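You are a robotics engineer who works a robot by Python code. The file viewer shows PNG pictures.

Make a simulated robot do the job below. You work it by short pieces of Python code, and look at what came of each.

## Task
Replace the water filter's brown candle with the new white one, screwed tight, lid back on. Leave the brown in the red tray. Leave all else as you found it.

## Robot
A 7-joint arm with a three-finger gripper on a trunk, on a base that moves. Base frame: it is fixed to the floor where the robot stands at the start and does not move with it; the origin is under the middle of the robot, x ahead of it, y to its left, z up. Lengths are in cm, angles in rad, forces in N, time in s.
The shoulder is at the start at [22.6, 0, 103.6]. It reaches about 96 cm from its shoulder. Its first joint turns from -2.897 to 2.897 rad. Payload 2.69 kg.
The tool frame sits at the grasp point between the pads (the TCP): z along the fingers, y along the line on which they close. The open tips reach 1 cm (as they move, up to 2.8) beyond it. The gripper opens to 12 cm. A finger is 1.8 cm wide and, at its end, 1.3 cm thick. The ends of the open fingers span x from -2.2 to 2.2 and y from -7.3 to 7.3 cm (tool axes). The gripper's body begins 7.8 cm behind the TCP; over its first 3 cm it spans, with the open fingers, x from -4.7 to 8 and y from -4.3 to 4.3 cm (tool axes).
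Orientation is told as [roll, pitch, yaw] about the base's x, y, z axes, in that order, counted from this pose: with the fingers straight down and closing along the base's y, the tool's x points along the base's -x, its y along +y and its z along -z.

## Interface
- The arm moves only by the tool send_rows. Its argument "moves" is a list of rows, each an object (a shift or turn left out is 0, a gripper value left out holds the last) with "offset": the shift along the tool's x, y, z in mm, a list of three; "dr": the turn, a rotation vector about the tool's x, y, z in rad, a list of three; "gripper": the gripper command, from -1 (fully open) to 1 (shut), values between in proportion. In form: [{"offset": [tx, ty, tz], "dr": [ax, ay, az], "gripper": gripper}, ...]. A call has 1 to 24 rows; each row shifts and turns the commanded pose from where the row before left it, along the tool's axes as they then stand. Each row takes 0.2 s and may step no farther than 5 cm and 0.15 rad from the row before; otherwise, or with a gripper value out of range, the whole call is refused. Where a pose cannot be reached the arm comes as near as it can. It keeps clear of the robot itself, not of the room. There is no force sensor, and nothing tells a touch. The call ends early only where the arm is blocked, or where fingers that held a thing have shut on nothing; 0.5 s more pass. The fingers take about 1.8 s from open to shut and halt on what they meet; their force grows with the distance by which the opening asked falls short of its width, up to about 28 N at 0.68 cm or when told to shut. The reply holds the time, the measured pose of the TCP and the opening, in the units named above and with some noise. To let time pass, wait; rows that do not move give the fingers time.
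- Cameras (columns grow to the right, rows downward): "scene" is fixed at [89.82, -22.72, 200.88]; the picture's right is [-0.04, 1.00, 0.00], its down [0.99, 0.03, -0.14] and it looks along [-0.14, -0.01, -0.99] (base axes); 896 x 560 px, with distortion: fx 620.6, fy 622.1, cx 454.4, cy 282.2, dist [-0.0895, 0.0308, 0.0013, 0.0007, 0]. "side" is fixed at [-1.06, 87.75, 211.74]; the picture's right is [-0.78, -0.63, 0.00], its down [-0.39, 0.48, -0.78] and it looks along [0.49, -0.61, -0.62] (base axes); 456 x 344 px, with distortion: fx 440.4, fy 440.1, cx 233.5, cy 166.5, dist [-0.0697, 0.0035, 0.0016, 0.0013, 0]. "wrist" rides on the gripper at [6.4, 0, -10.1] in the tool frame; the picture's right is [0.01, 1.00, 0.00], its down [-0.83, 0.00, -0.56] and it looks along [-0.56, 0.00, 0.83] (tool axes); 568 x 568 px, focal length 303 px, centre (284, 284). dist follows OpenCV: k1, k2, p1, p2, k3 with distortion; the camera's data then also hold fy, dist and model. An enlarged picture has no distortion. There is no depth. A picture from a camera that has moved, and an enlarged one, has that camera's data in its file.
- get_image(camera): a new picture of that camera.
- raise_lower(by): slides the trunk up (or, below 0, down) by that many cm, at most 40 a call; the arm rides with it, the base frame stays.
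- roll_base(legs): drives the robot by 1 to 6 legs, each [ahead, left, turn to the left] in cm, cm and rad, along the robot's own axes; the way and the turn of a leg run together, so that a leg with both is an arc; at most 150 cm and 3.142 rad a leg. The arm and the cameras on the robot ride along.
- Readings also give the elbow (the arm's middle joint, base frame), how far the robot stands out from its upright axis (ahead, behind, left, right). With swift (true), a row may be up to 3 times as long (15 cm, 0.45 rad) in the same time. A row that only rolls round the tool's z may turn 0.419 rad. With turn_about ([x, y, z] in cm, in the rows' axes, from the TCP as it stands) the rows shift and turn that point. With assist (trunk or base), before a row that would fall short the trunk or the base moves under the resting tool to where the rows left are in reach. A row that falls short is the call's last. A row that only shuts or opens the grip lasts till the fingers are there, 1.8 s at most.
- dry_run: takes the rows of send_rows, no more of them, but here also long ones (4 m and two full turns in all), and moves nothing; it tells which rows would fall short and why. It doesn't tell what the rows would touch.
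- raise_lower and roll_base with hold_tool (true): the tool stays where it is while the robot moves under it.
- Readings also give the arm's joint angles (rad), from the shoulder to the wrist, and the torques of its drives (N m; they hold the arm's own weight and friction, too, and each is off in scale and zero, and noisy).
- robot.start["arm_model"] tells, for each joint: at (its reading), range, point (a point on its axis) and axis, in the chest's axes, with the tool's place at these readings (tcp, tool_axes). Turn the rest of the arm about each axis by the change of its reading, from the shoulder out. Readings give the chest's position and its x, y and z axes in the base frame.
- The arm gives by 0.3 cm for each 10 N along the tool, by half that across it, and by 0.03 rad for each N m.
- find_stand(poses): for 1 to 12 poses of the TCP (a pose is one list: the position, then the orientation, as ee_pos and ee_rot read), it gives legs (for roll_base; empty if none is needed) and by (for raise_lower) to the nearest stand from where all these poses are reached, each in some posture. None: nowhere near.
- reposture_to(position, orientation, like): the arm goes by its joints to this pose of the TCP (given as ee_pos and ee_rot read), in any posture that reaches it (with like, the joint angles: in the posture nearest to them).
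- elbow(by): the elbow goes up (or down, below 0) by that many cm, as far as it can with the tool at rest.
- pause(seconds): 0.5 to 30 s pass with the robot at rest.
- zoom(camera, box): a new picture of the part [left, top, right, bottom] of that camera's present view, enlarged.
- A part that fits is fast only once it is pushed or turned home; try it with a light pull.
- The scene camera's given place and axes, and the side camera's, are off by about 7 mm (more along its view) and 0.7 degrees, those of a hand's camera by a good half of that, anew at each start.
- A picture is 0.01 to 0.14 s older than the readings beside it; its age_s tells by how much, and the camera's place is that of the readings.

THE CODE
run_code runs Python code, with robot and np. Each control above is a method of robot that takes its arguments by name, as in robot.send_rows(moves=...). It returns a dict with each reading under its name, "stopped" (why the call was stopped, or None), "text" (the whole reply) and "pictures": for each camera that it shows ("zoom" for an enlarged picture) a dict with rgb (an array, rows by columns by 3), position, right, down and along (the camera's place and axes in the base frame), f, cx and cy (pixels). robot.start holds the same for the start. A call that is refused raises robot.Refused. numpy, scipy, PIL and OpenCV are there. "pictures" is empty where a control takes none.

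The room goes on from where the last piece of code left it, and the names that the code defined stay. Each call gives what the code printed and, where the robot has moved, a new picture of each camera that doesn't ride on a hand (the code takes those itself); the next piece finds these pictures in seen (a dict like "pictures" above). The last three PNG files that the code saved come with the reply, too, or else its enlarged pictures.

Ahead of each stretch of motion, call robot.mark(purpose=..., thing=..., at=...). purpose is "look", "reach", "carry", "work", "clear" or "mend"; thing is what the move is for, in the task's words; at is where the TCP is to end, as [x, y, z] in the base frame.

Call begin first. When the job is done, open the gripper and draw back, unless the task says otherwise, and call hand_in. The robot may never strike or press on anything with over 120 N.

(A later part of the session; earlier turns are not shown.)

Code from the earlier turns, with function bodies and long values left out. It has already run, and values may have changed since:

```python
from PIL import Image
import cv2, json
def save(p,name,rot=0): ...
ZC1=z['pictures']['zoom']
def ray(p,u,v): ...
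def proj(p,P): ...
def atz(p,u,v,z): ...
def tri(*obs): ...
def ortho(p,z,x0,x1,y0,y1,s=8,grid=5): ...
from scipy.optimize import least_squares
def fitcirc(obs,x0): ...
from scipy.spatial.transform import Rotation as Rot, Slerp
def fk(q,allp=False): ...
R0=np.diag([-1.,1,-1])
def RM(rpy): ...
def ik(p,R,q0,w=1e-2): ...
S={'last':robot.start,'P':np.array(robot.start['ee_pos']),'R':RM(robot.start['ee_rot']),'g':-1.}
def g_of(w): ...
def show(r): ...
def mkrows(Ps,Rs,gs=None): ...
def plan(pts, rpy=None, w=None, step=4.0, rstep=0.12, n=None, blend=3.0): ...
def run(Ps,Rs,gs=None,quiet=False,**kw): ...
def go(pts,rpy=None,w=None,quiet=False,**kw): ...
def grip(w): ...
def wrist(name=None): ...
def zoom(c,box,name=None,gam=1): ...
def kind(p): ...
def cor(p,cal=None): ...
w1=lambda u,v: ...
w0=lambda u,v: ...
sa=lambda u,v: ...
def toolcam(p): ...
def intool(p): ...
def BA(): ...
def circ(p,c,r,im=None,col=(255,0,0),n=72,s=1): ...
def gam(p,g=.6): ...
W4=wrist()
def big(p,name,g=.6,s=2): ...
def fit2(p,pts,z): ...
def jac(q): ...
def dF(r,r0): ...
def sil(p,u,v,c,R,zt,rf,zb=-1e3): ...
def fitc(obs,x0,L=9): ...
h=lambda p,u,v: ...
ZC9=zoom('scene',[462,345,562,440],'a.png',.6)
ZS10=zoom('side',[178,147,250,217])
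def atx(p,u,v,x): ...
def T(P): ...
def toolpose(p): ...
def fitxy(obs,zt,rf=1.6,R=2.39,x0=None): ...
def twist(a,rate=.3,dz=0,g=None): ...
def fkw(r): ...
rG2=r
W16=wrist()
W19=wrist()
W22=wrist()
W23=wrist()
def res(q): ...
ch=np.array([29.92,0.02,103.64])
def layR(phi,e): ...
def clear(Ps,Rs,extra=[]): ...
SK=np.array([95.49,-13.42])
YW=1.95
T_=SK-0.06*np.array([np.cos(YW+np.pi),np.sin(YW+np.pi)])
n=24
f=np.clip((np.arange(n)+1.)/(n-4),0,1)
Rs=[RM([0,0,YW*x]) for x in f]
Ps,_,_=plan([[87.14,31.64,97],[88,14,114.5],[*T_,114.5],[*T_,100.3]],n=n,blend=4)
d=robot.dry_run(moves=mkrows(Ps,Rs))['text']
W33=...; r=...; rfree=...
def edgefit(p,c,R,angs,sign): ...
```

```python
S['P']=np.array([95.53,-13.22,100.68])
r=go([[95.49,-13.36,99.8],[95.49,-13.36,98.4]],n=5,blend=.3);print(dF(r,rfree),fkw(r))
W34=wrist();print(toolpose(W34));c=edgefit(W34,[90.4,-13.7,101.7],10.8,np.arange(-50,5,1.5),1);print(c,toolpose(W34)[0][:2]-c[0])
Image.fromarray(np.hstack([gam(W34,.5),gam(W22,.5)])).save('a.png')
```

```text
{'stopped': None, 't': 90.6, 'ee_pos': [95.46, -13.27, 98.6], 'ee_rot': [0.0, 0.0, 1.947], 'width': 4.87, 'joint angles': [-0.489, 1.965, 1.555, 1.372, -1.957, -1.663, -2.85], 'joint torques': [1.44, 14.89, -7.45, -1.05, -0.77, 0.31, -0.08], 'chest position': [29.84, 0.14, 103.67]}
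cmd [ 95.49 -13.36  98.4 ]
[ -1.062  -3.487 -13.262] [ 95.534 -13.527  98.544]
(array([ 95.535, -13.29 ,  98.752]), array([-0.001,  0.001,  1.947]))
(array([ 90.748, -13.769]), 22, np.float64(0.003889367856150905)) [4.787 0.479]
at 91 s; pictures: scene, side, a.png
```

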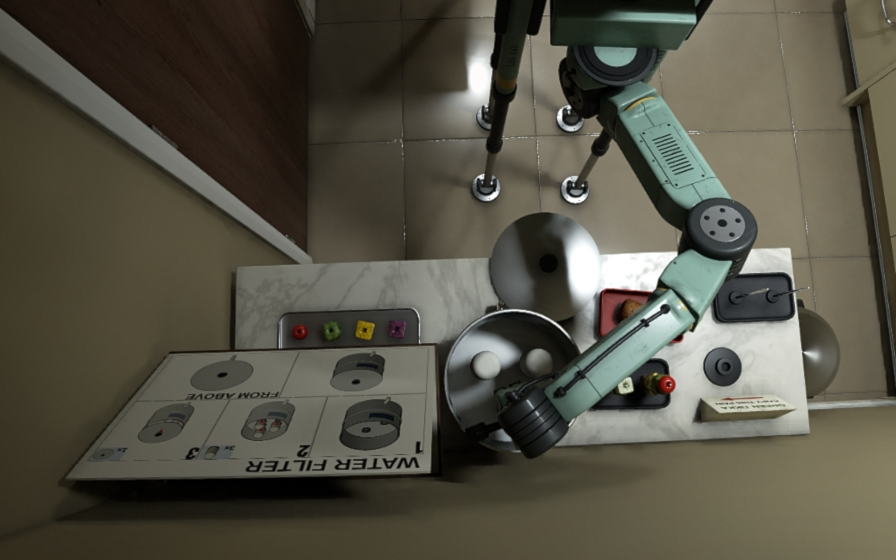

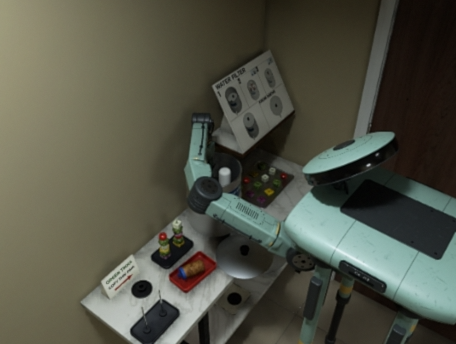

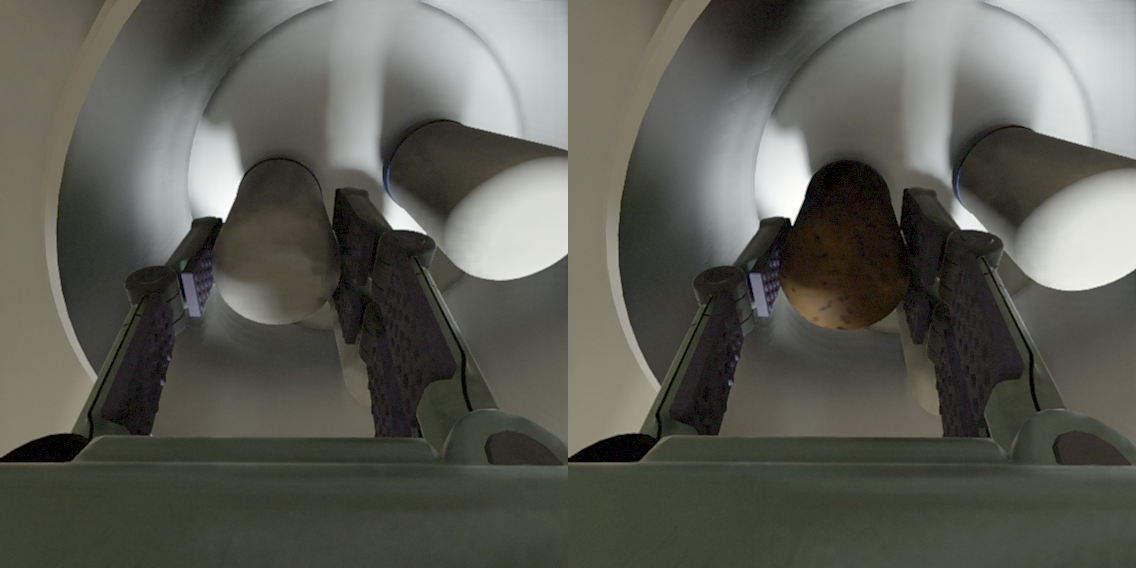

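```python
robot.mark(purpose='work',thing='new white candle',at=[95.49,-13.4,98.0])
rC=r
r=twist(-4.13,.3);print(dF(r,rG2),fkw(r),fkw(rG2));rD=r
W35=wrist();print(toolpose(W35))
r=go([S['P']+[0,0,.5]],n=2);print(dF(r,rG2),fkw(r))
W36=wrist();print(toolpose(W36))
Image.fromarray(np.hstack([gam(W35,.5),gam(W36,.5),gam(W23,.5)])).save('a.png')
```

```text
{'stopped': None, 't': 93.9, 'ee_pos': [95.49, -13.48, 98.52], 'ee_rot': [0.002, 0.007, -2.177], 'width': 4.87, 'joint angles': [-0.468, 1.81, 1.37, 1.377, -1.766, -1.812, 1.225], 'joint torques': [1.45, 17.2, -9.61, -0.07, -0.39, 0.52, -0.1], 'chest position': [29.84, 0.0, 103.59]}
[ 0.263 -3.362 -5.387] [ 95.504 -13.682  98.492] [ 95.462 -13.582  98.057]
(array([ 95.476, -13.529,  98.603]), array([-0.001,  0.007, -2.179]))
{'stopped': None, 't': 94.5, 'ee_pos': [95.5, -13.48, 98.53], 'ee_rot': [0.002, 0.008, -2.182], 'width': 4.87, 'joint angles': [-0.471, 1.81, 1.367, 1.379, -1.766, -1.813, 1.225], 'joint torques': [0.45, 22.61, -13.02, -1.01, -0.02, 0.09, -0.18], 'chest position': [29.84, 0.07, 103.55]}
cmd [ 95.49 -13.36  98.9 ]
[ 0.404 -1.089  5.733] [ 95.481 -13.584  98.588]
(array([ 95.485, -13.525,  98.605]), array([-0.001,  0.007, -2.181]))
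at 95 s; pictures: scene, side, a.png
```

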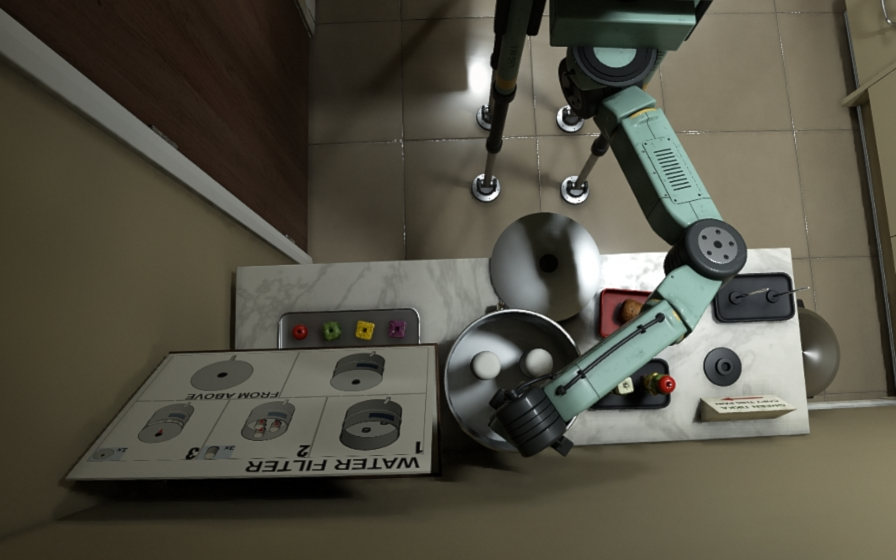

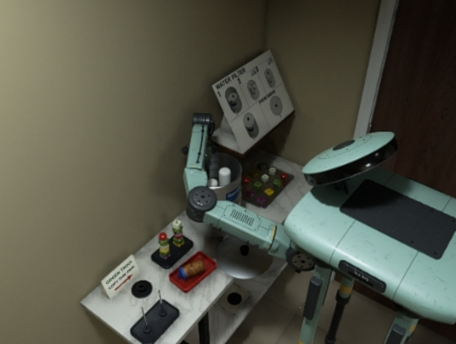

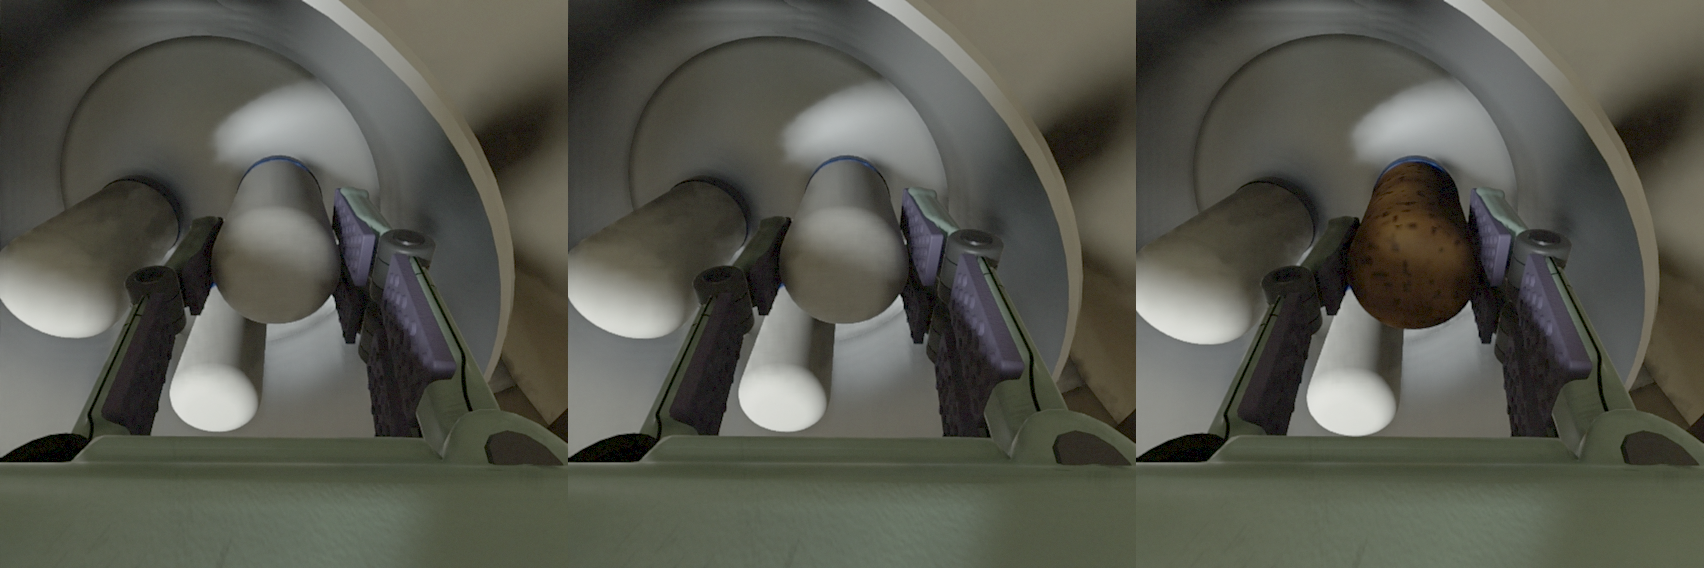

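```python
def regrip(dz,dy=0):
    r=go([S['P']+[0,dy,dz]],w=5.6,n=3,quiet=True)
    if r['stopped']: raise Exception('stopped')
    r=twist(4.13,.415);rf=r
    if r['stopped']: raise Exception('stopped')
    r=grip(0);print('side force',dF(r,rf),fkw(r));return r
a=regrip(-.7,.03)
r=twist(-4.13,.35);print(dF(r,rG2),fkw(r),fkw(r)-fkw(a));W37=wrist()
if not r['stopped'] and abs(r['joint torques'][6]+.18)<.3:
    a=regrip(-.25)
    r=twist(-4.13,.35);print(dF(r,rG2),fkw(r),fkw(r)-fkw(a));W38=wrist()
    Image.fromarray(np.hstack([gam(W37,.5),gam(W38,.5)])).save('a.png')
```

```text
{'stopped': None, 't': 98.0, 'ee_pos': [95.56, -13.17, 97.94], 'ee_rot': [-0.001, 0.0, 1.952], 'width': 5.55, 'joint angles': [-0.494, 1.974, 1.576, 1.386, -1.967, -1.637, -2.854], 'joint torques': [-0.9, 19.92, -9.73, -2.86, -0.11, -0.21, -0.1], 'chest position': [29.82, 0.08, 103.56]}
{'stopped': None, 't': 99.0, 'ee_pos': [95.47, -13.43, 97.99], 'ee_rot': [-0.004, -0.001, 1.951], 'width': 4.81, 'joint angles': [-0.494, 1.974, 1.576, 1.386, -1.965, -1.637, -2.855], 'joint torques': [-0.56, 19.41, -9.97, -2.26, -0.68, -0.67, -0.23], 'chest position': [29.84, 0.07, 103.56]}
side force [-3.033  0.05   0.144] [ 95.552 -13.503  98.001]
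{'stopped': None, 't': 102.0, 'ee_pos': [95.44, -13.47, 97.8], 'ee_rot': [-0.003, 0.003, -2.183], 'width': 4.81, 'joint angles': [-0.471, 1.794, 1.367, 1.384, -1.756, -1.812, 1.229], 'joint torques': [1.54, 21.41, -12.68, -1.89, -0.05, 0.44, -0.16], 'chest position': [29.83, 0.09, 103.5]}
[ 1.504 -2.31   4.019] [ 95.484 -13.599  97.866] [-0.068 -0.096 -0.134]
{'stopped': None, 't': 105.6, 'ee_pos': [95.59, -13.49, 97.5], 'ee_rot': [0.0, -0.003, 1.956], 'width': 5.64, 'joint angles': [-0.489, 1.96, 1.571, 1.384, -1.953, -1.646, -2.862], 'joint torques': [-0.23, 19.89, -10.55, -2.97, -0.11, -0.14, -0.15], 'chest position': [29.89, 0.13, 103.66]}
{'stopped': None, 't': 106.6, 'ee_pos': [95.62, -13.48, 97.5], 'ee_rot': [0.0, -0.003, 1.951], 'width': 4.82, 'joint angles': [-0.487, 1.96, 1.569, 1.382, -1.951, -1.648, -2.859], 'joint torques': [0.27, 20.42, -10.62, -2.49, -0.31, 0.43, -0.12], 'chest position': [29.88, 0.15, 103.65]}
side force [ 0.783 -2.163 -0.567] [ 95.576 -13.643  97.705]
{'stopped': None, 't': 109.4, 'ee_pos': [95.49, -13.46, 97.49], 'ee_rot': [-0.002, 0.005, -2.18], 'width': 4.82, 'joint angles': [-0.473, 1.787, 1.365, 1.389, -1.749, -1.81, 1.222], 'joint torques': [0.37, 22.95, -12.25, -1.05, 0.15, 0.72, -0.16], 'chest position': [29.89, 0.05, 103.6]}
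[ 2.622 -2.522  4.121] [ 95.511 -13.577  97.609] [-0.065  0.067 -0.096]
at 109 s; pictures: scene, side, a.png
```

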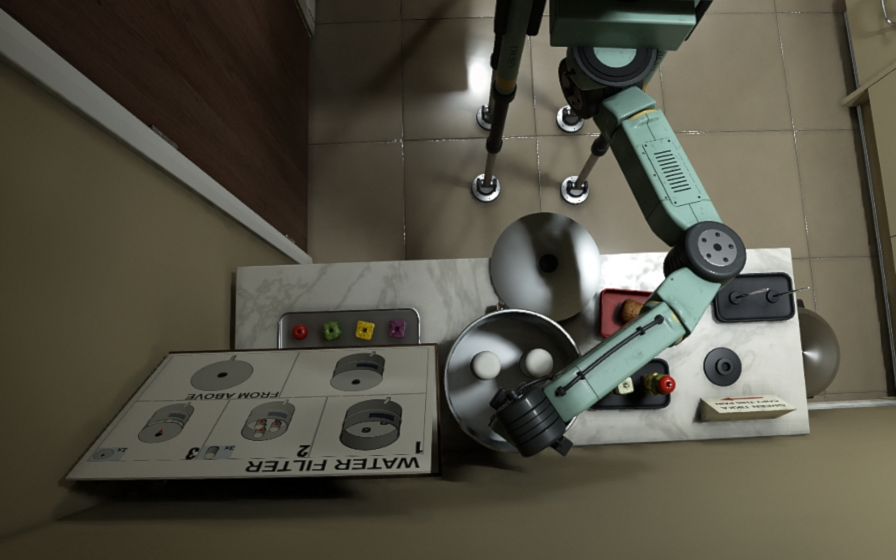

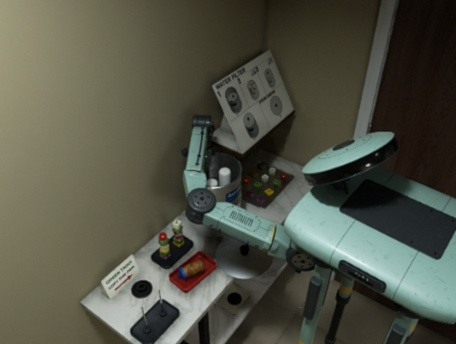

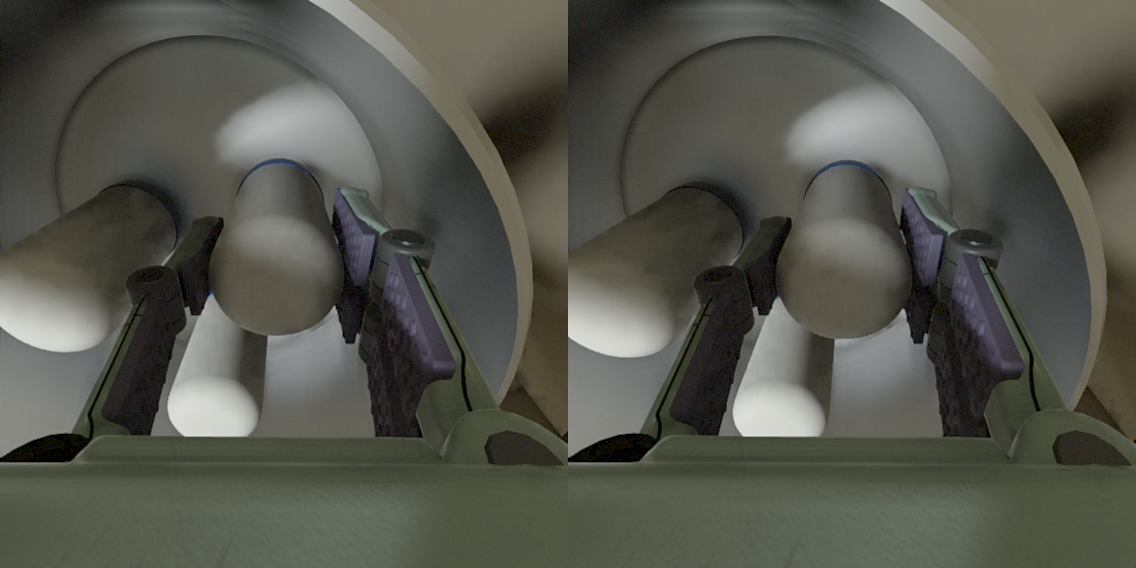

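```python
a=regrip(-.1)
def tq(r,cmd=None):
    lag=Rot.from_matrix(RM(r['ee_rot'])@S['R'].T).as_rotvec()[2]
    return round(r['joint torques'][6]+.17,2),round(lag,3)
r=twist(-3.2,.35);print(tq(r),fkw(r)-fkw(a))
if not r['stopped'] and abs(tq(r)[0])<.25:
    r=twist(-.93,.25);print(tq(r),fkw(r)-fkw(a))
W39=wrist();Image.fromarray(gam(W39,.5)).save('a.png')
```

```text
{'stopped': None, 't': 113.0, 'ee_pos': [95.5, -13.46, 97.59], 'ee_rot': [0.001, -0.001, 1.948], 'width': 5.58, 'joint angles': [-0.49, 1.993, 1.609, 1.386, -1.993, -1.613, -2.843], 'joint torques': [-0.44, 19.22, -10.47, -3.65, 0.06, -0.15, -0.13], 'chest position': [29.85, 0.04, 103.6]}
{'stopped': None, 't': 114.1, 'ee_pos': [95.54, -13.44, 97.54], 'ee_rot': [-0.001, -0.001, 1.952], 'width': 4.85, 'joint angles': [-0.49, 1.993, 1.609, 1.386, -1.991, -1.613, -2.845], 'joint torques': [-0.21, 20.13, -10.09, -3.22, -0.06, -0.14, -0.2], 'chest position': [29.86, 0.04, 103.6]}
side force [-0.433 -0.234 -0.198] [ 95.563 -13.605  97.653]
{'stopped': None, 't': 116.6, 'ee_pos': [95.41, -13.31, 97.44], 'ee_rot': [-0.001, 0.0, -1.251], 'width': 4.85, 'joint angles': [-0.475, 1.782, 1.363, 1.391, -1.747, -1.81, 0.293], 'joint torques': [0.79, 20.68, -11.55, -1.44, -0.02, 0.5, -0.13], 'chest position': [29.88, 0.08, 103.71]}
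(0.04, np.float64(-0.001)) [-0.067  0.076 -0.198]
{'stopped': None, 't': 117.9, 'ee_pos': [95.44, -13.3, 97.41], 'ee_rot': [0.0, 0.005, -2.184], 'width': 4.85, 'joint angles': [-0.476, 1.794, 1.377, 1.391, -1.759, -1.799, 1.227], 'joint torques': [0.71, 20.99, -12.27, -0.98, -0.24, 0.36, -0.12], 'chest position': [29.9, 0.07, 103.67]}
(0.05, np.float64(-0.004)) [-0.057  0.044 -0.193]
at 118 s; pictures: scene, side, a.png
```

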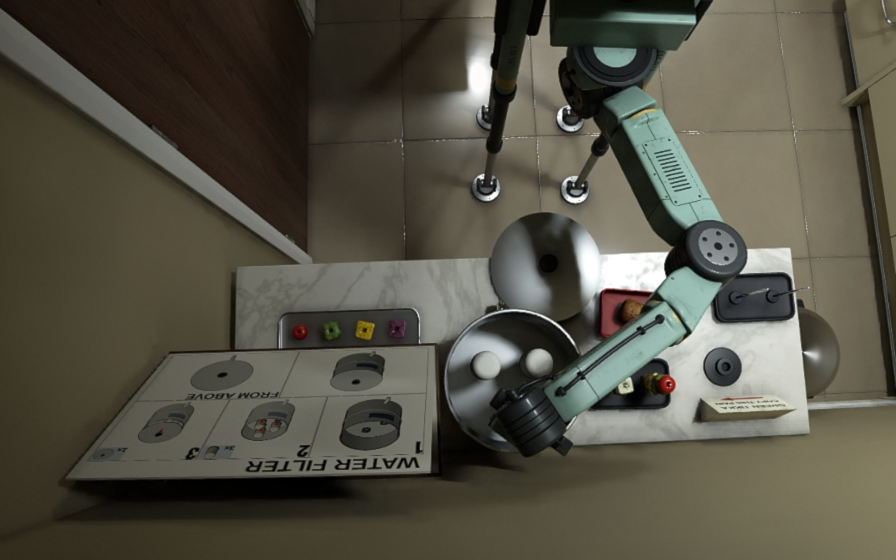

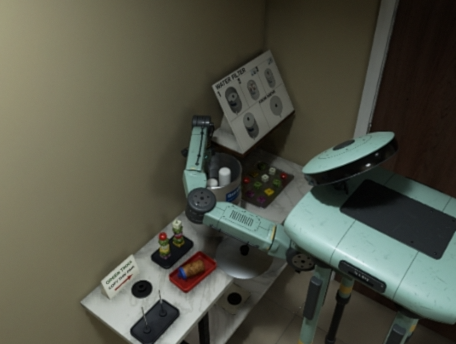

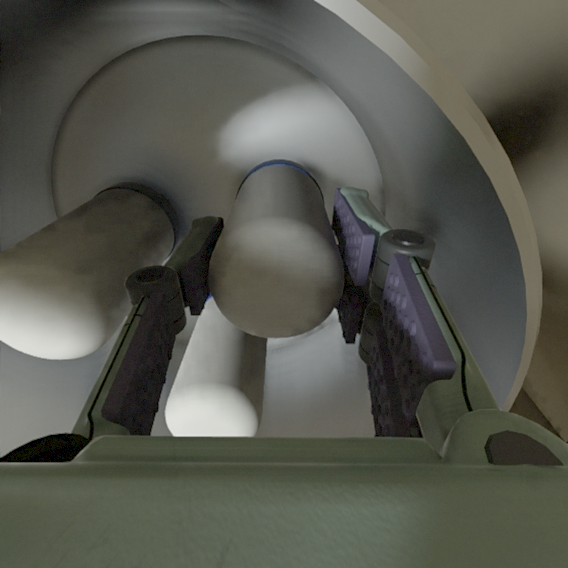

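```python
a=regrip(-.13)
tot=0
for k in range(9):
    r=twist(-.4,.2);tot+=.4;print(tot,tq(r),fkw(r)-fkw(a))
    if r['stopped'] or tq(r)[0]>.22:break
W40=wrist();Image.fromarray(gam(W40,.5)).save('a.png')
```

```text
{'stopped': None, 't': 121.3, 'ee_pos': [95.66, -13.45, 97.56], 'ee_rot': [0.002, -0.004, 1.953], 'width': 5.57, 'joint angles': [-0.489, 1.972, 1.588, 1.384, -1.969, -1.63, -2.854], 'joint torques': [-0.74, 20.48, -10.25, -3.19, -0.13, -0.1, -0.1], 'chest position': [29.89, 0.06, 103.69]}
{'stopped': None, 't': 122.3, 'ee_pos': [95.64, -13.45, 97.57], 'ee_rot': [0.002, -0.001, 1.95], 'width': 4.79, 'joint angles': [-0.489, 1.97, 1.587, 1.384, -1.967, -1.632, -2.852], 'joint torques': [-0.65, 20.27, -10.07, -3.64, -0.05, -0.17, -0.22], 'chest position': [29.89, 0.06, 103.69]}
side force [ 0.201  0.42  -0.076] [ 95.585 -13.59   97.47 ]
{'stopped': None, 't': 123.1, 'ee_pos': [95.63, -13.46, 97.56], 'ee_rot': [0.002, -0.002, 1.551], 'width': 4.79, 'joint angles': [-0.489, 1.941, 1.553, 1.386, -1.932, -1.656, -2.463], 'joint torques': [-0.78, 18.97, -9.36, -2.87, -0.03, -0.21, -0.13], 'chest position': [29.87, 0.06, 103.74]}
0.4 (0.04, np.float64(0.001)) [ 0.004 -0.052 -0.06 ]
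{'stopped': None, 't': 123.9, 'ee_pos': [95.5, -13.5, 97.49], 'ee_rot': [-0.001, -0.001, 1.149], 'width': 4.79, 'joint angles': [-0.489, 1.899, 1.503, 1.389, -1.883, -1.695, -2.077], 'joint torques': [-1.76, 18.72, -9.19, -2.35, -0.11, -0.95, -0.06], 'chest position': [29.88, 0.04, 103.74]}
0.8 (0.11, np.float64(-0.001)) [-0.044 -0.014 -0.091]
{'stopped': None, 't': 124.7, 'ee_pos': [95.49, -13.5, 97.48], 'ee_rot': [-0.001, -0.002, 0.748], 'width': 4.79, 'joint angles': [-0.489, 1.878, 1.473, 1.389, -1.857, -1.717, -1.684], 'joint torques': [-2.02, 19.8, -9.9, -3.17, 0.21, -0.75, -0.18], 'chest position': [29.92, 0.04, 103.51]}
1.2000000000000002 (-0.01, np.float64(-0.002)) [-0.027  0.025  0.1  ]
{'stopped': None, 't': 125.5, 'ee_pos': [95.47, -13.49, 97.47], 'ee_rot': [0.001, 0.0, 0.35], 'width': 4.79, 'joint angles': [-0.487, 1.852, 1.445, 1.393, -1.827, -1.74, -1.292], 'joint torques': [-1.07, 19.0, -8.83, -2.05, 0.15, -0.57, -0.03], 'chest position': [29.91, -0.04, 103.61]}
1.6 (0.14, np.float64(0.0)) [-0.09   0.021 -0.026]
{'stopped': None, 't': 126.4, 'ee_pos': [95.46, -13.48, 97.46], 'ee_rot': [0.001, -0.002, -0.05], 'width': 4.79, 'joint angles': [-0.483, 1.831, 1.419, 1.391, -1.805, -1.761, -0.899], 'joint torques': [-2.75, 20.37, -10.06, -2.9, 1.0, -0.53, -0.02], 'chest position': [29.84, 0.07, 103.51]}
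2.0 (0.15, np.float64(0.0)) [-0.108 -0.05   0.042]
{'stopped': None, 't': 127.1, 'ee_pos': [95.45, -13.41, 97.54], 'ee_rot': [0.0, 0.006, -0.434], 'width': 4.79, 'joint angles': [-0.476, 1.808, 1.398, 1.386, -1.78, -1.787, -0.518], 'joint torques': [-0.52, 21.08, -11.26, -2.38, 0.78, 0.28, 0.52], 'chest position': [29.78, 0.0, 103.73]}
2.4 (0.69, np.float64(0.016)) [-0.105  0.018 -0.144]
at 127 s; pictures: scene, side, a.png
```

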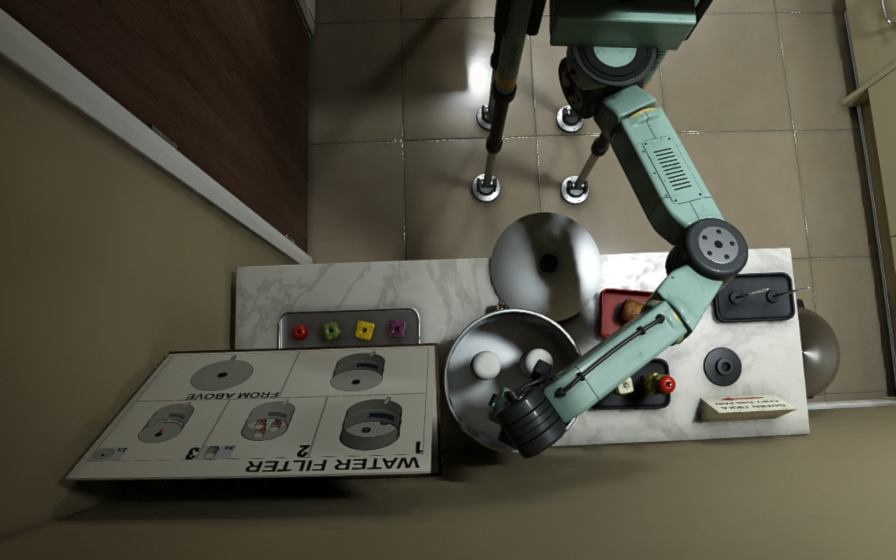

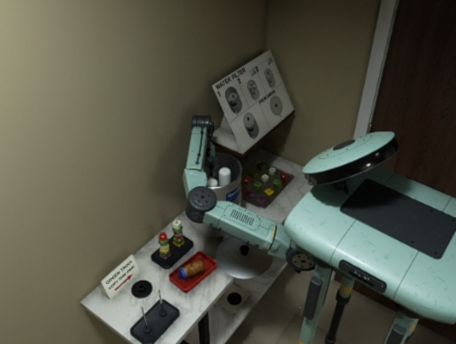

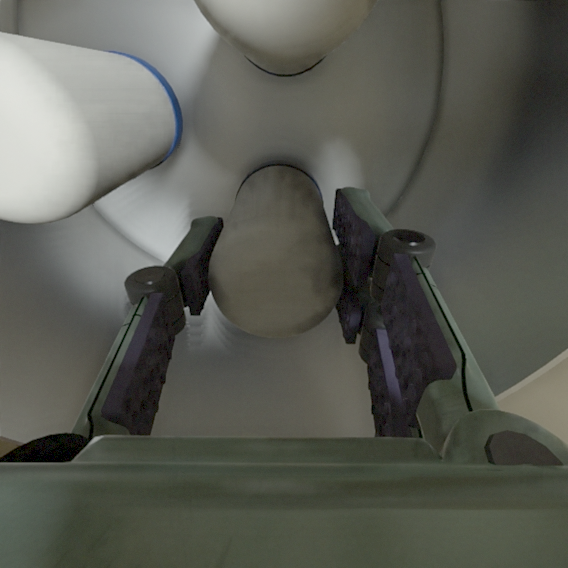

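```python
Za=zoom('wrist',[170,140,390,360])
r=twist(-.16,.08);print(tq(r),fkw(r)-fkw(a))
Zb=zoom('wrist',[170,140,390,360])
def enh(p):
    g=cv2.GaussianBlur(p['rgb'].astype(np.float32).mean(2),(0,0),2);l=np.log(g+3);hp=l-cv2.GaussianBlur(l,(0,0),14)
    return np.repeat(np.clip(128+hp*1500,0,255).astype(np.uint8)[...,None],3,2)
Image.fromarray(np.vstack([np.hstack([gam(Za,.5),gam(Zb,.5)]),np.hstack([enh(Za),enh(Zb)])])).save('a.png')
```

```text
{'stopped': None, 't': 127.9, 'ee_pos': [95.57, -13.49, 97.48], 'ee_rot': [0.001, -0.001, -0.59], 'width': 4.79, 'joint angles': [-0.478, 1.808, 1.393, 1.391, -1.775, -1.784, -0.365], 'joint torques': [-0.8, 21.2, -11.32, -1.05, 0.04, -0.5, 0.55], 'chest position': [29.82, -0.01, 103.74]}
(0.72, np.float64(0.02)) [-0.069 -0.041  0.006]
at 128 s; pictures: scene, side, a.png
```

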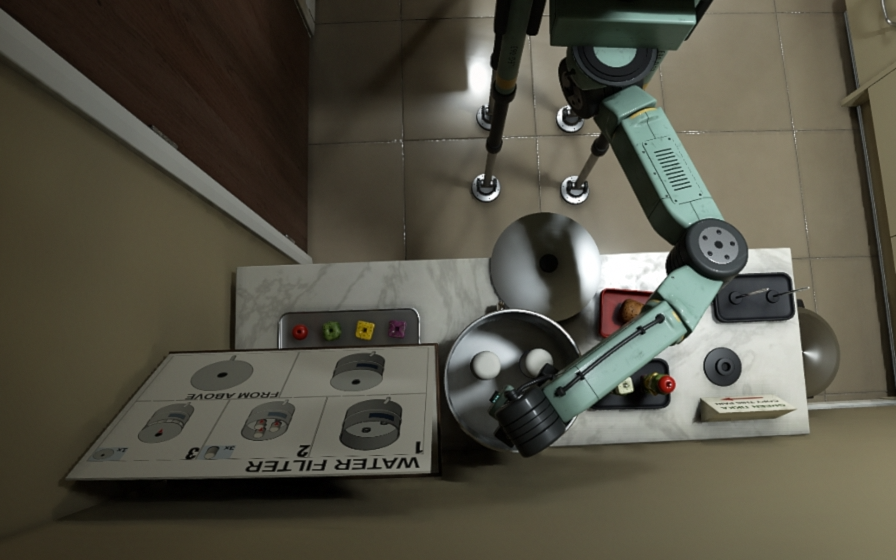

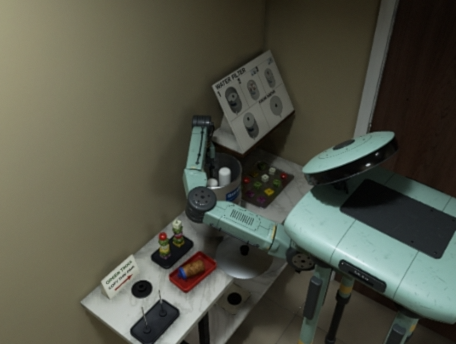

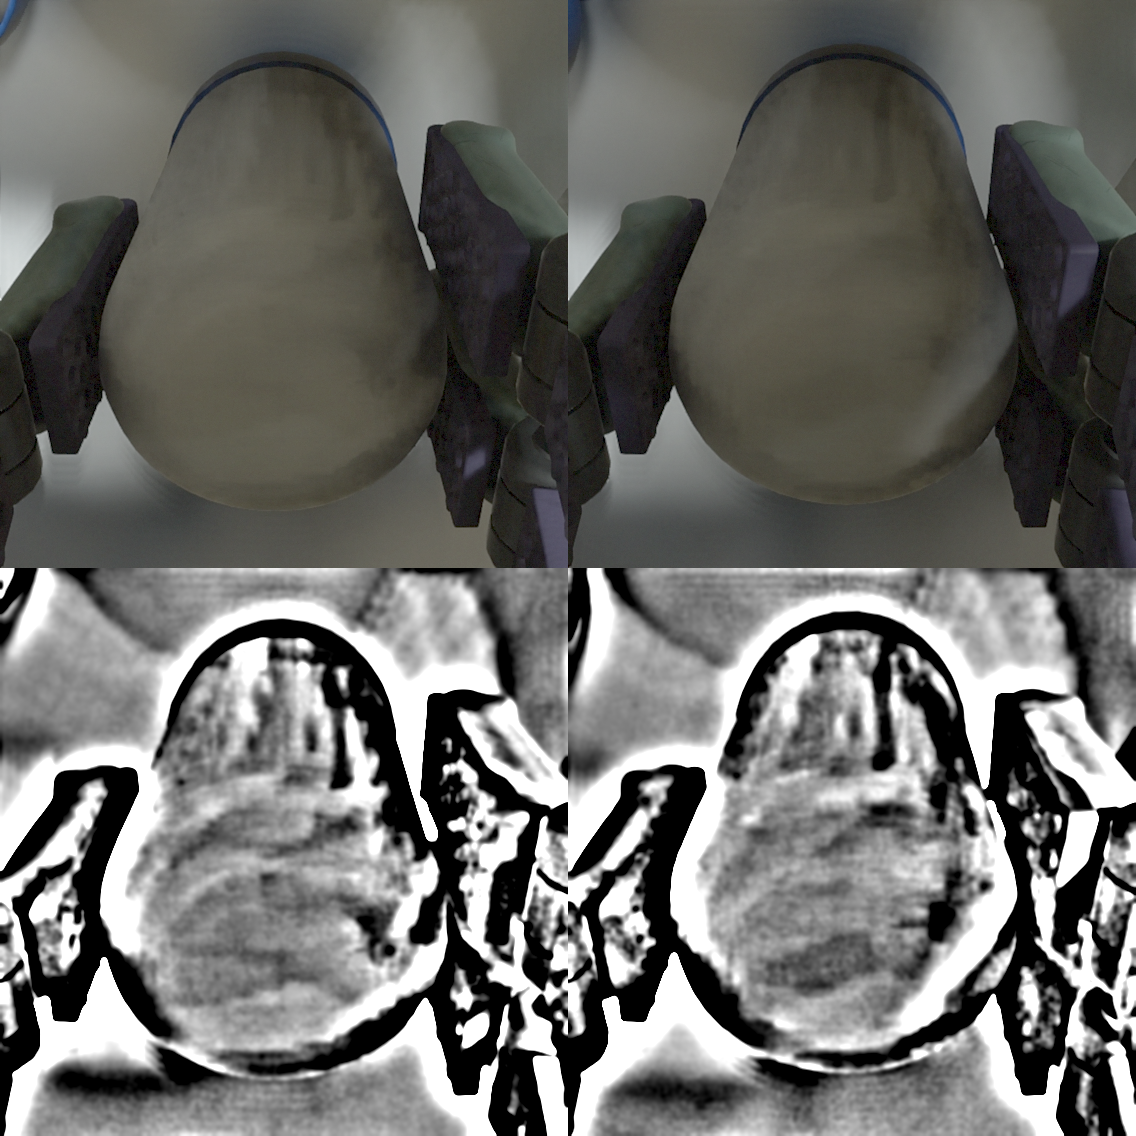

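```python
robot.mark(purpose='clear',thing='new white candle',at=[95.5,-13.4,108])
r=grip(5.6)
Wn=wrist();tp=toolpose(Wn)
S['P']=(np.array(r['ee_pos'])+tp[0]+fkw(r)+[0,.13,0])/3;print(S['P'])
robot.mark(purpose='reach',thing="water filter's lid",at=[67.2,-5.1,79.65])
n=17
Ps,_,_=plan([[S['P'][0],S['P'][1],108.5],[73,-7,108.5],[67.25,-5.08,92],[67.25,-5.08,83.5]],n=n,blend=4.5)
f=np.clip((np.arange(n)-3.)/9,0,1);rv=Rot.from_matrix(R0@S['R'].T).as_rotvec()
Rs=[Rot.from_rotvec(rv*x).as_matrix()@S['R'] for x in f]
print(Ps[:5],clear(Ps[3:],Rs[3:]))
d=robot.dry_run(moves=mkrows(Ps,Rs))['text'];print(d)
if 'every row' in d:
    r=run(Ps,Rs)
    ZW41=zoom('wrist',[200,160,370,330]);im=circ(ZW41,[67.25,-5.08,78.95],1.87,gam(ZW41),n=24);Image.fromarray(im).save('a.png');print(toolpose(ZW41))
    ZC12=zoom('scene',[462,345,562,440],'b.png',.6)
    ZS16=zoom('side',[178,147,250,217])
    Image.fromarray(cv2.resize(np.hstack([gam(ZS10)[60:230,120:340],gam(ZS16)[60:230,120:340]]),None,fx=3,fy=3,interpolation=cv2.INTER_CUBIC)).save('c.png')
```

```text
{'stopped': None, 't': 128.8, 'ee_pos': [95.44, -13.45, 97.53], 'ee_rot': [0.002, -0.002, -0.614], 'width': 5.59, 'joint angles': [-0.48, 1.806, 1.391, 1.395, -1.773, -1.784, -0.342], 'joint torques': [-0.28, 19.67, -10.11, -1.85, 0.04, -0.16, -0.18], 'chest position': [29.8, 0.0, 103.74]}
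[ 95.438 -13.471  97.501]
[[ 95.438 -13.471  98.996]
 [ 95.438 -13.471 101.987]
 [ 95.226 -13.41  105.706]
 [ 92.851 -12.725 108.256]
 [ 89.28  -11.695 108.5  ]] {'filter': 3.0, 'knob': 1.7, 'f1': 23.6, 'f2': 19.6, 's1': 33.3, 's2': 41.1, 'new': 33.5}
every row is in reach
{'stopped': None, 't': 132.5, 'ee_pos': [67.15, -5.05, 83.5], 'ee_rot': [0.002, -0.001, 0.0], 'width': 5.59, 'joint angles': [-1.098, 1.765, 1.501, 2.541, -1.738, -1.454, -1.438], 'joint torques': [-0.57, 12.04, -8.82, -1.14, -0.09, -0.08, -0.16], 'chest position': [29.8, 0.0, 103.68]}
cmd [67.25 -5.08 83.5 ]
(array([67.284, -5.005, 83.55 ]), array([ 0.004,  0.002, -0.002]))
at 133 s; pictures: scene, side, a.png, b.png, c.png
```

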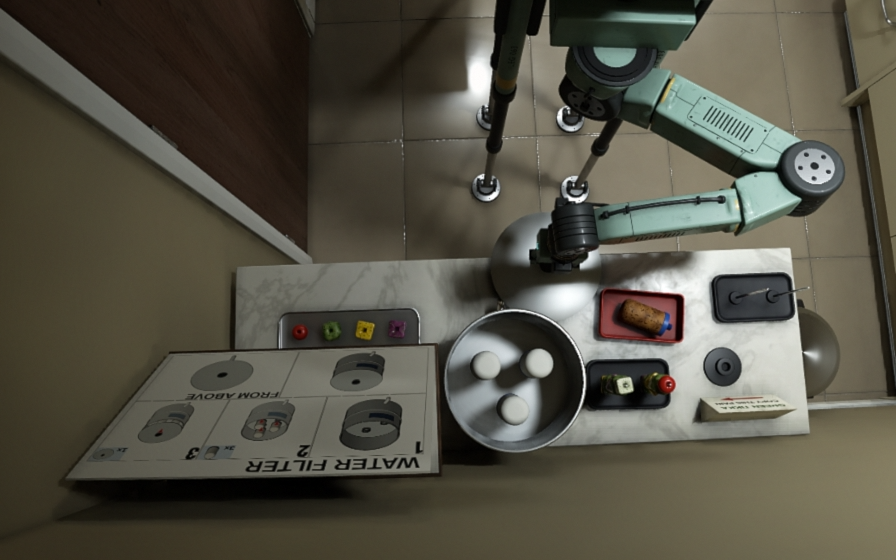

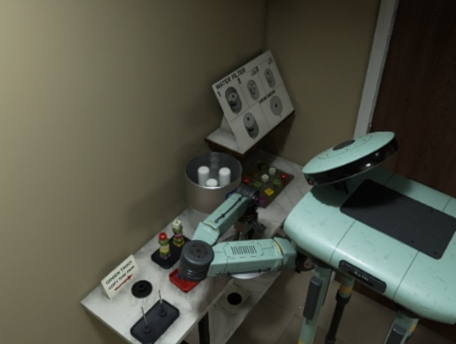

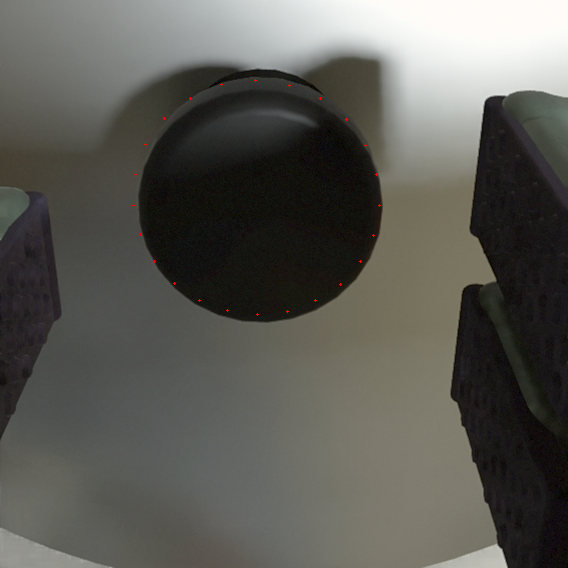

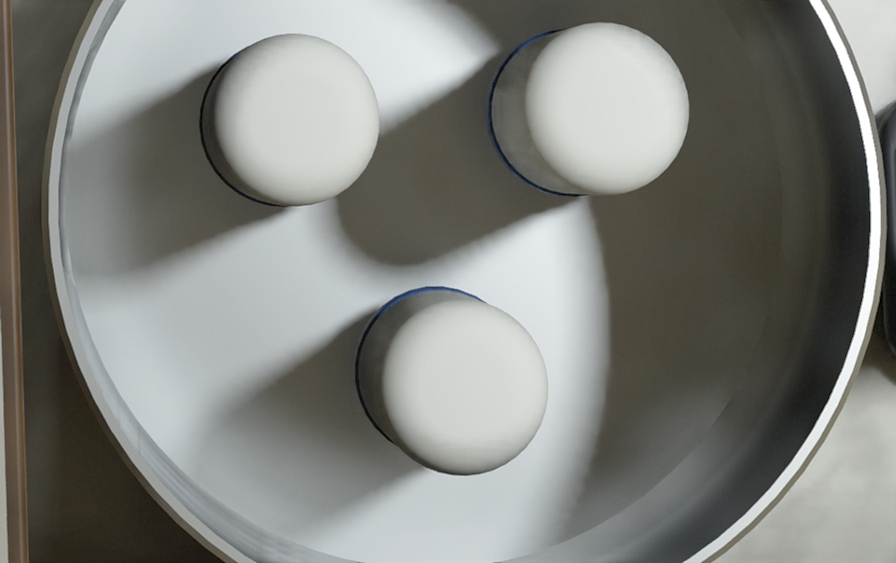

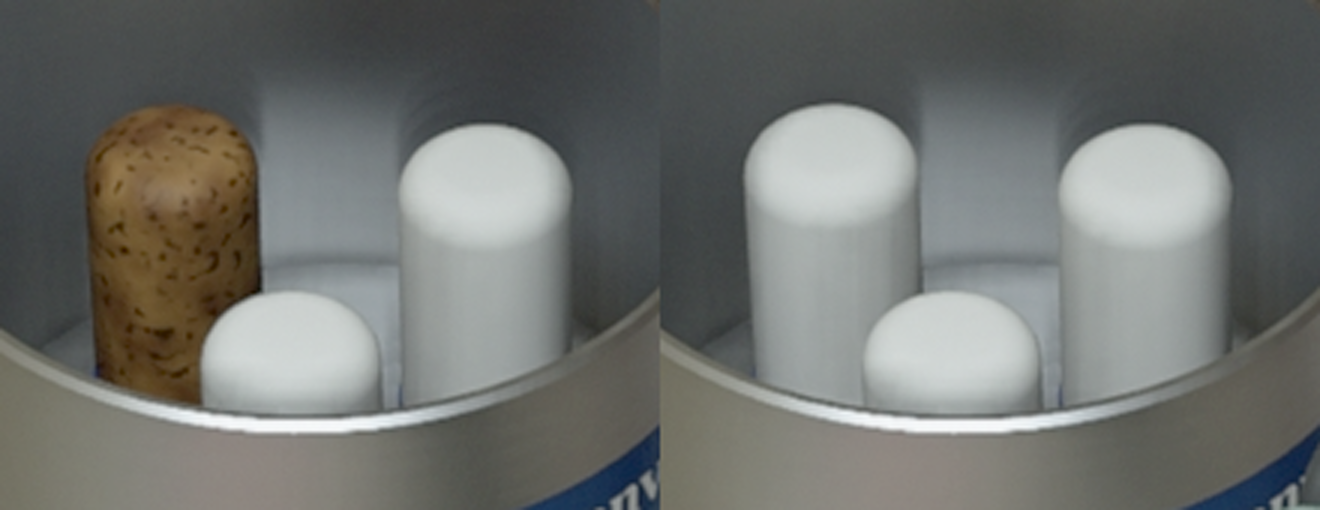

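```python
ZS17=[zoom('side',[178,147,250,217]) for _ in range(4)]
lin=lambda p:(p['rgb']/255.)**2.2
N=np.mean([lin(p) for p in ZS17],0);B=lin(ZS10)
for nm,I in [('new',N),('brown',B)]:
    print(nm,(1000*I[90:101,174:182,0].mean(1)).round(0),(1000*I[90:101,174:182,2].mean(1)).round(0))
    print('  ref',(1000*I[96:107,277:286,0].mean(1)).round(0))
N=lin(ZC12);B=lin(ZC9)
for nm,I in [('new',N),('brown',B)]:
    print(nm,'collar left',(1000*I[360:376,351:361,1].mean(0)).round(0),'top',(1000*I[282:292,425:445,0].mean(1)).round(0))
```

```text
new [  9.   9.   8.   6.  29. 165. 290. 327. 362. 373. 376.] [ 11.  11.  11.   7.  32. 172. 302. 344. 382. 394. 399.]
  ref [  7.   7.   7.   7.   5.  43. 226. 314. 346. 368. 372.]
brown [ 8.  8.  8.  9. 12. 21. 27. 32. 37. 39. 40.] [11. 10.  9.  8.  6.  4.  2.  2.  2.  2.  2.]
  ref [  5.   5.   5.   5.   3.  43. 231. 314. 350. 370. 371.]
new collar left [6. 6. 7. 6. 1. 0. 0. 1. 2. 2.] top [279. 281. 305. 326.  66.   2.   2.   7.  26.  54.]
brown collar left [5. 5. 7. 6. 1. 0. 0. 0. 0. 0.] top [271. 275. 296. 304.  88.   5.   2.   8.  10.   6.]
at 133 s; pictures: 227_zoom.png, 228_zoom.png, 229_zoom.png
```

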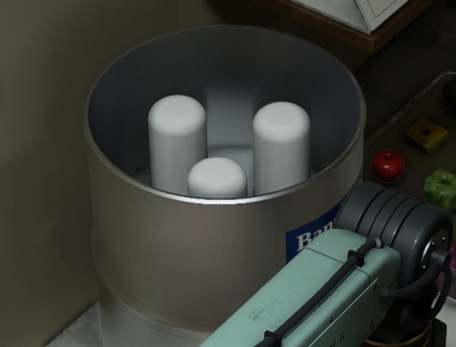

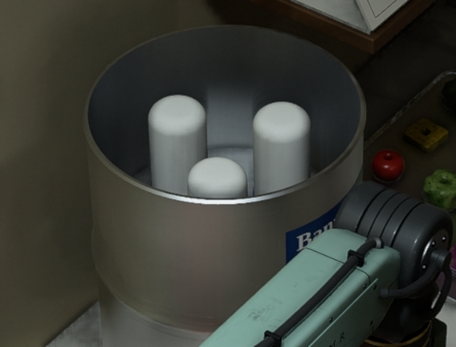

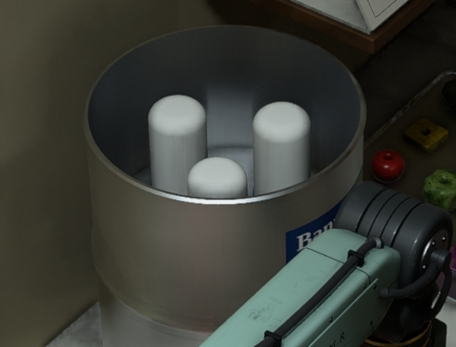

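```python
r=go([[67.3,-5.1,79.68]],step=2);rfree=r
r=grip(0);print(dF(r,rfree))
W42=wrist()
if 3.4<r['width']<4.0:
    robot.mark(purpose='carry',thing="water filter's lid",at=[90.4,-13.7,106.8])
    Pa=np.array([[67.1,-5.04,80.3],[66.95,-5.0,81.6],[66.95,-5.0,84]])
    keep=S['P'].copy();S['P']=Pa[-1]
    Pb,_,_=plan([[66.95,-5.0,92],[66.5,-5.2,112],[90.4,-13.4,112],[90.4,-13.55,110]],step=3.3,blend=3.5)
    S['P']=keep;Ps=np.vstack([Pa,Pb[1:]]);Rs=[S['R']]*len(Ps);print(len(Ps))
    d=robot.dry_run(moves=mkrows(Ps,Rs))['text'];print(d)
    if 'every row' in d:
        r=run(Ps,Rs);rA=r
        W43=wrist();Image.fromarray(np.hstack([gam(W42),gam(W43),gam(W4)])).save('a.png');print(toolpose(W43),fkw(r))
        ZC13=zoom('scene',[420,280,620,470],'b.png',.7)
```

```text
{'stopped': None, 't': 133.4, 'ee_pos': [67.23, -5.1, 79.64], 'ee_rot': [0.002, -0.003, 0.0], 'width': 5.59, 'joint angles': [-1.075, 1.731, 1.639, 2.546, -1.604, -1.403, -1.461], 'joint torques': [0.02, 12.68, -8.36, -0.66, -0.16, -0.29, -0.23], 'chest position': [29.8, 0.0, 103.69]}
cmd [67.3  -5.1  79.68]
{'stopped': None, 't': 134.3, 'ee_pos': [67.22, -5.11, 79.66], 'ee_rot': [0.002, -0.003, 0.001], 'width': 3.65, 'joint angles': [-1.073, 1.731, 1.637, 2.546, -1.606, -1.403, -1.463], 'joint torques': [-0.02, 12.08, -8.01, -0.64, -0.02, -0.17, -0.17], 'chest position': [29.8, 0.0, 103.69]}
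[ 0.546 -0.495 -2.262]
20
every row is in reach
{'stopped': None, 't': 138.7, 'ee_pos': [90.38, -13.5, 109.72], 'ee_rot': [0.002, -0.003, 0.0], 'width': 3.65, 'joint angles': [-0.515, 2.035, 1.307, 1.374, -1.995, -1.895, -0.99], 'joint torques': [-0.68, 18.38, -10.75, -3.42, -0.1, -0.14, -0.27], 'chest position': [29.82, 0.01, 103.69]}
cmd [ 90.4  -13.55 110.  ]
(array([ 90.325, -13.603, 110.007]), array([ 0.004,  0.   , -0.002])) [ 90.403 -13.655 109.813]
at 139 s; pictures: scene, side, a.png, b.png
```

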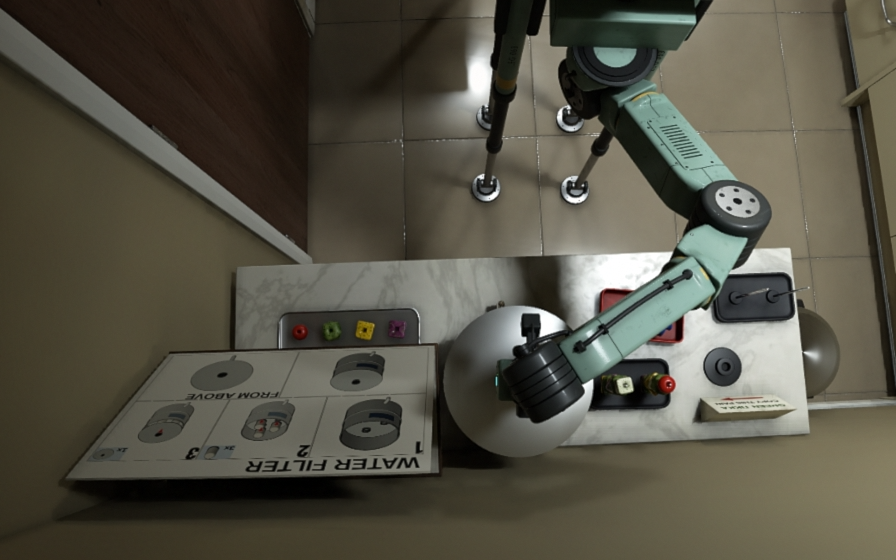

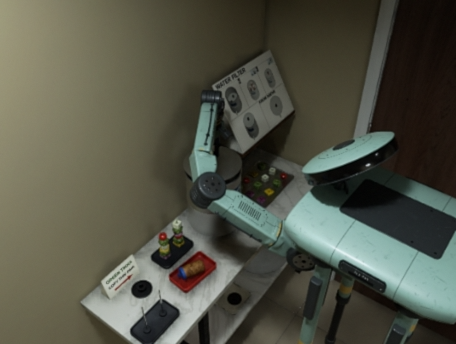

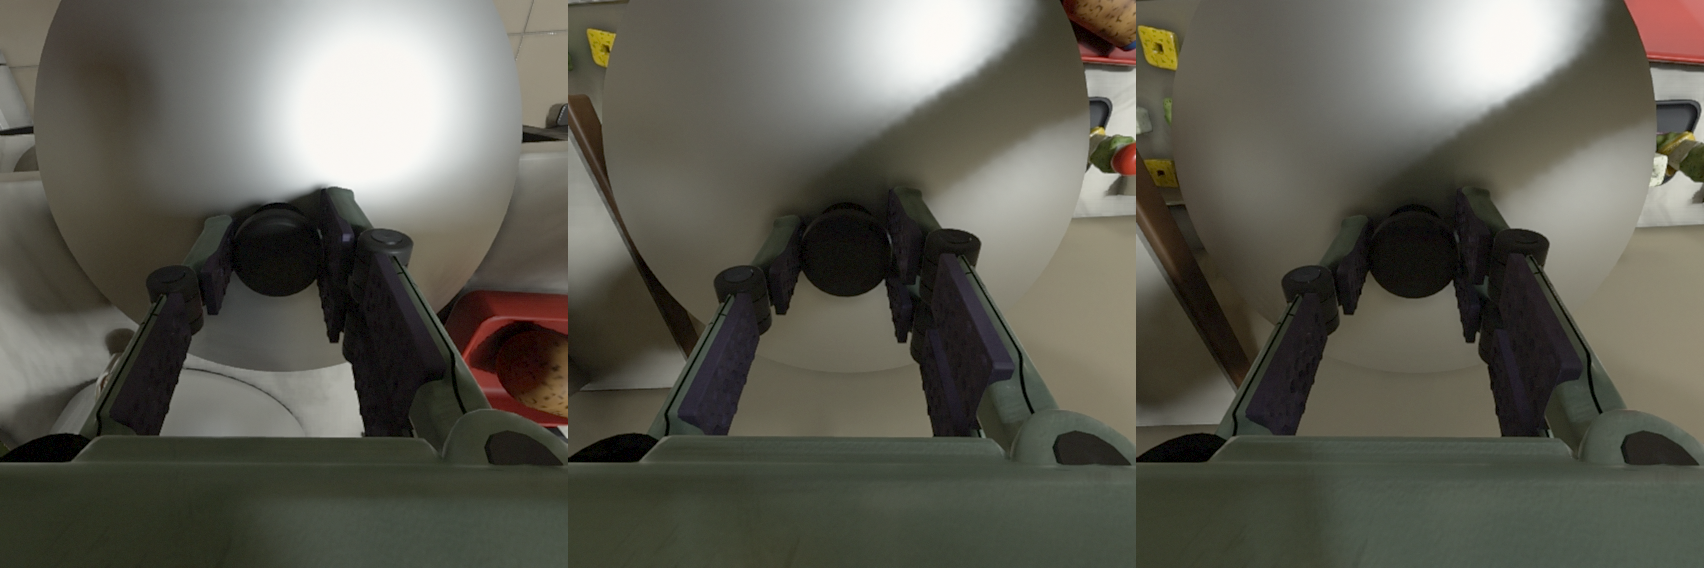

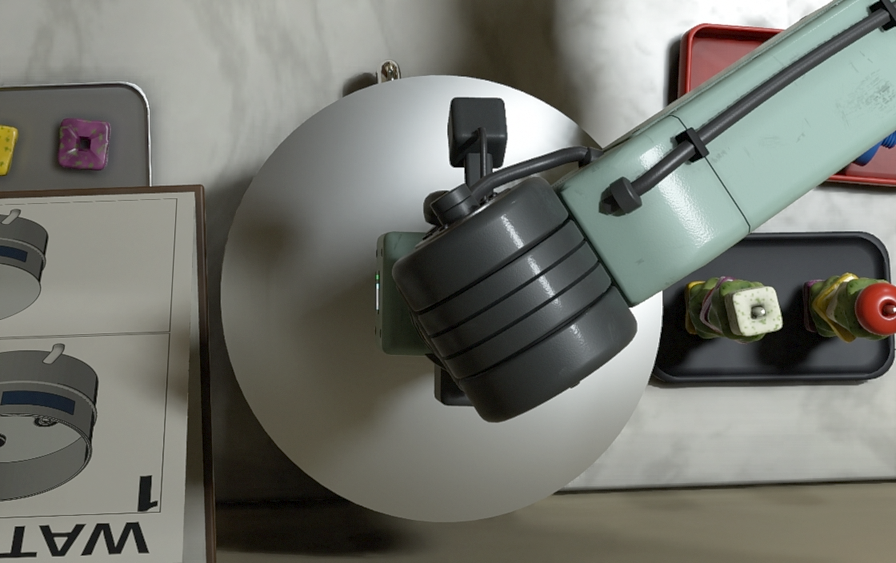

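```python
now=fit2(ZC13,[(220.5,296),(443,75),(443,522),(662.5,310)],102.02+3.1)[0]
was=fit2(ZC1,[(219,296),(646,298),(432,81),(432,513)],102.02)[0];print(now,was)
tgt=np.array([90.286,-13.715]);dxy=tgt-now[:2];print(dxy)
S['P'][2]=109.87
P=S['P']+[*dxy,0]
r=go([[P[0],P[1],108.3],[P[0],P[1],106.5]],n=6,blend=.4);print(dF(r,rA),fkw(r),fk([-0.541, 2.037, 1.37, 1.443, -2.019, -1.808, -1.004])[0]+ch)
W44=wrist();Image.fromarray(np.hstack([gam(W44),gam(W4)])).save('a.png');print(toolpose(W44))
ZC14=zoom('scene',[420,280,620,470],'b.png',.7)
```

```text
[ 90.368 -13.569  11.516] [ 90.338 -13.753  11.487]
[-0.082 -0.146]
{'stopped': None, 't': 140.2, 'ee_pos': [90.28, -13.68, 106.78], 'ee_rot': [0.002, -0.003, 0.0], 'width': 3.65, 'joint angles': [-0.532, 1.988, 1.319, 1.445, -1.967, -1.854, -1.021], 'joint torques': [-0.7, 18.33, -10.44, -3.2, 0.0, -0.12, -0.17], 'chest position': [29.81, 0.0, 103.69]}
cmd [ 90.318 -13.696 106.5  ]
[ 0.321  0.092 -0.74 ] [ 90.312 -13.854 106.775] [ 90.3   -14.026 106.829]
(array([ 90.269, -13.812, 106.769]), array([0.002, 0.   , 0.002]))
at 140 s; pictures: scene, side, a.png, b.png
```

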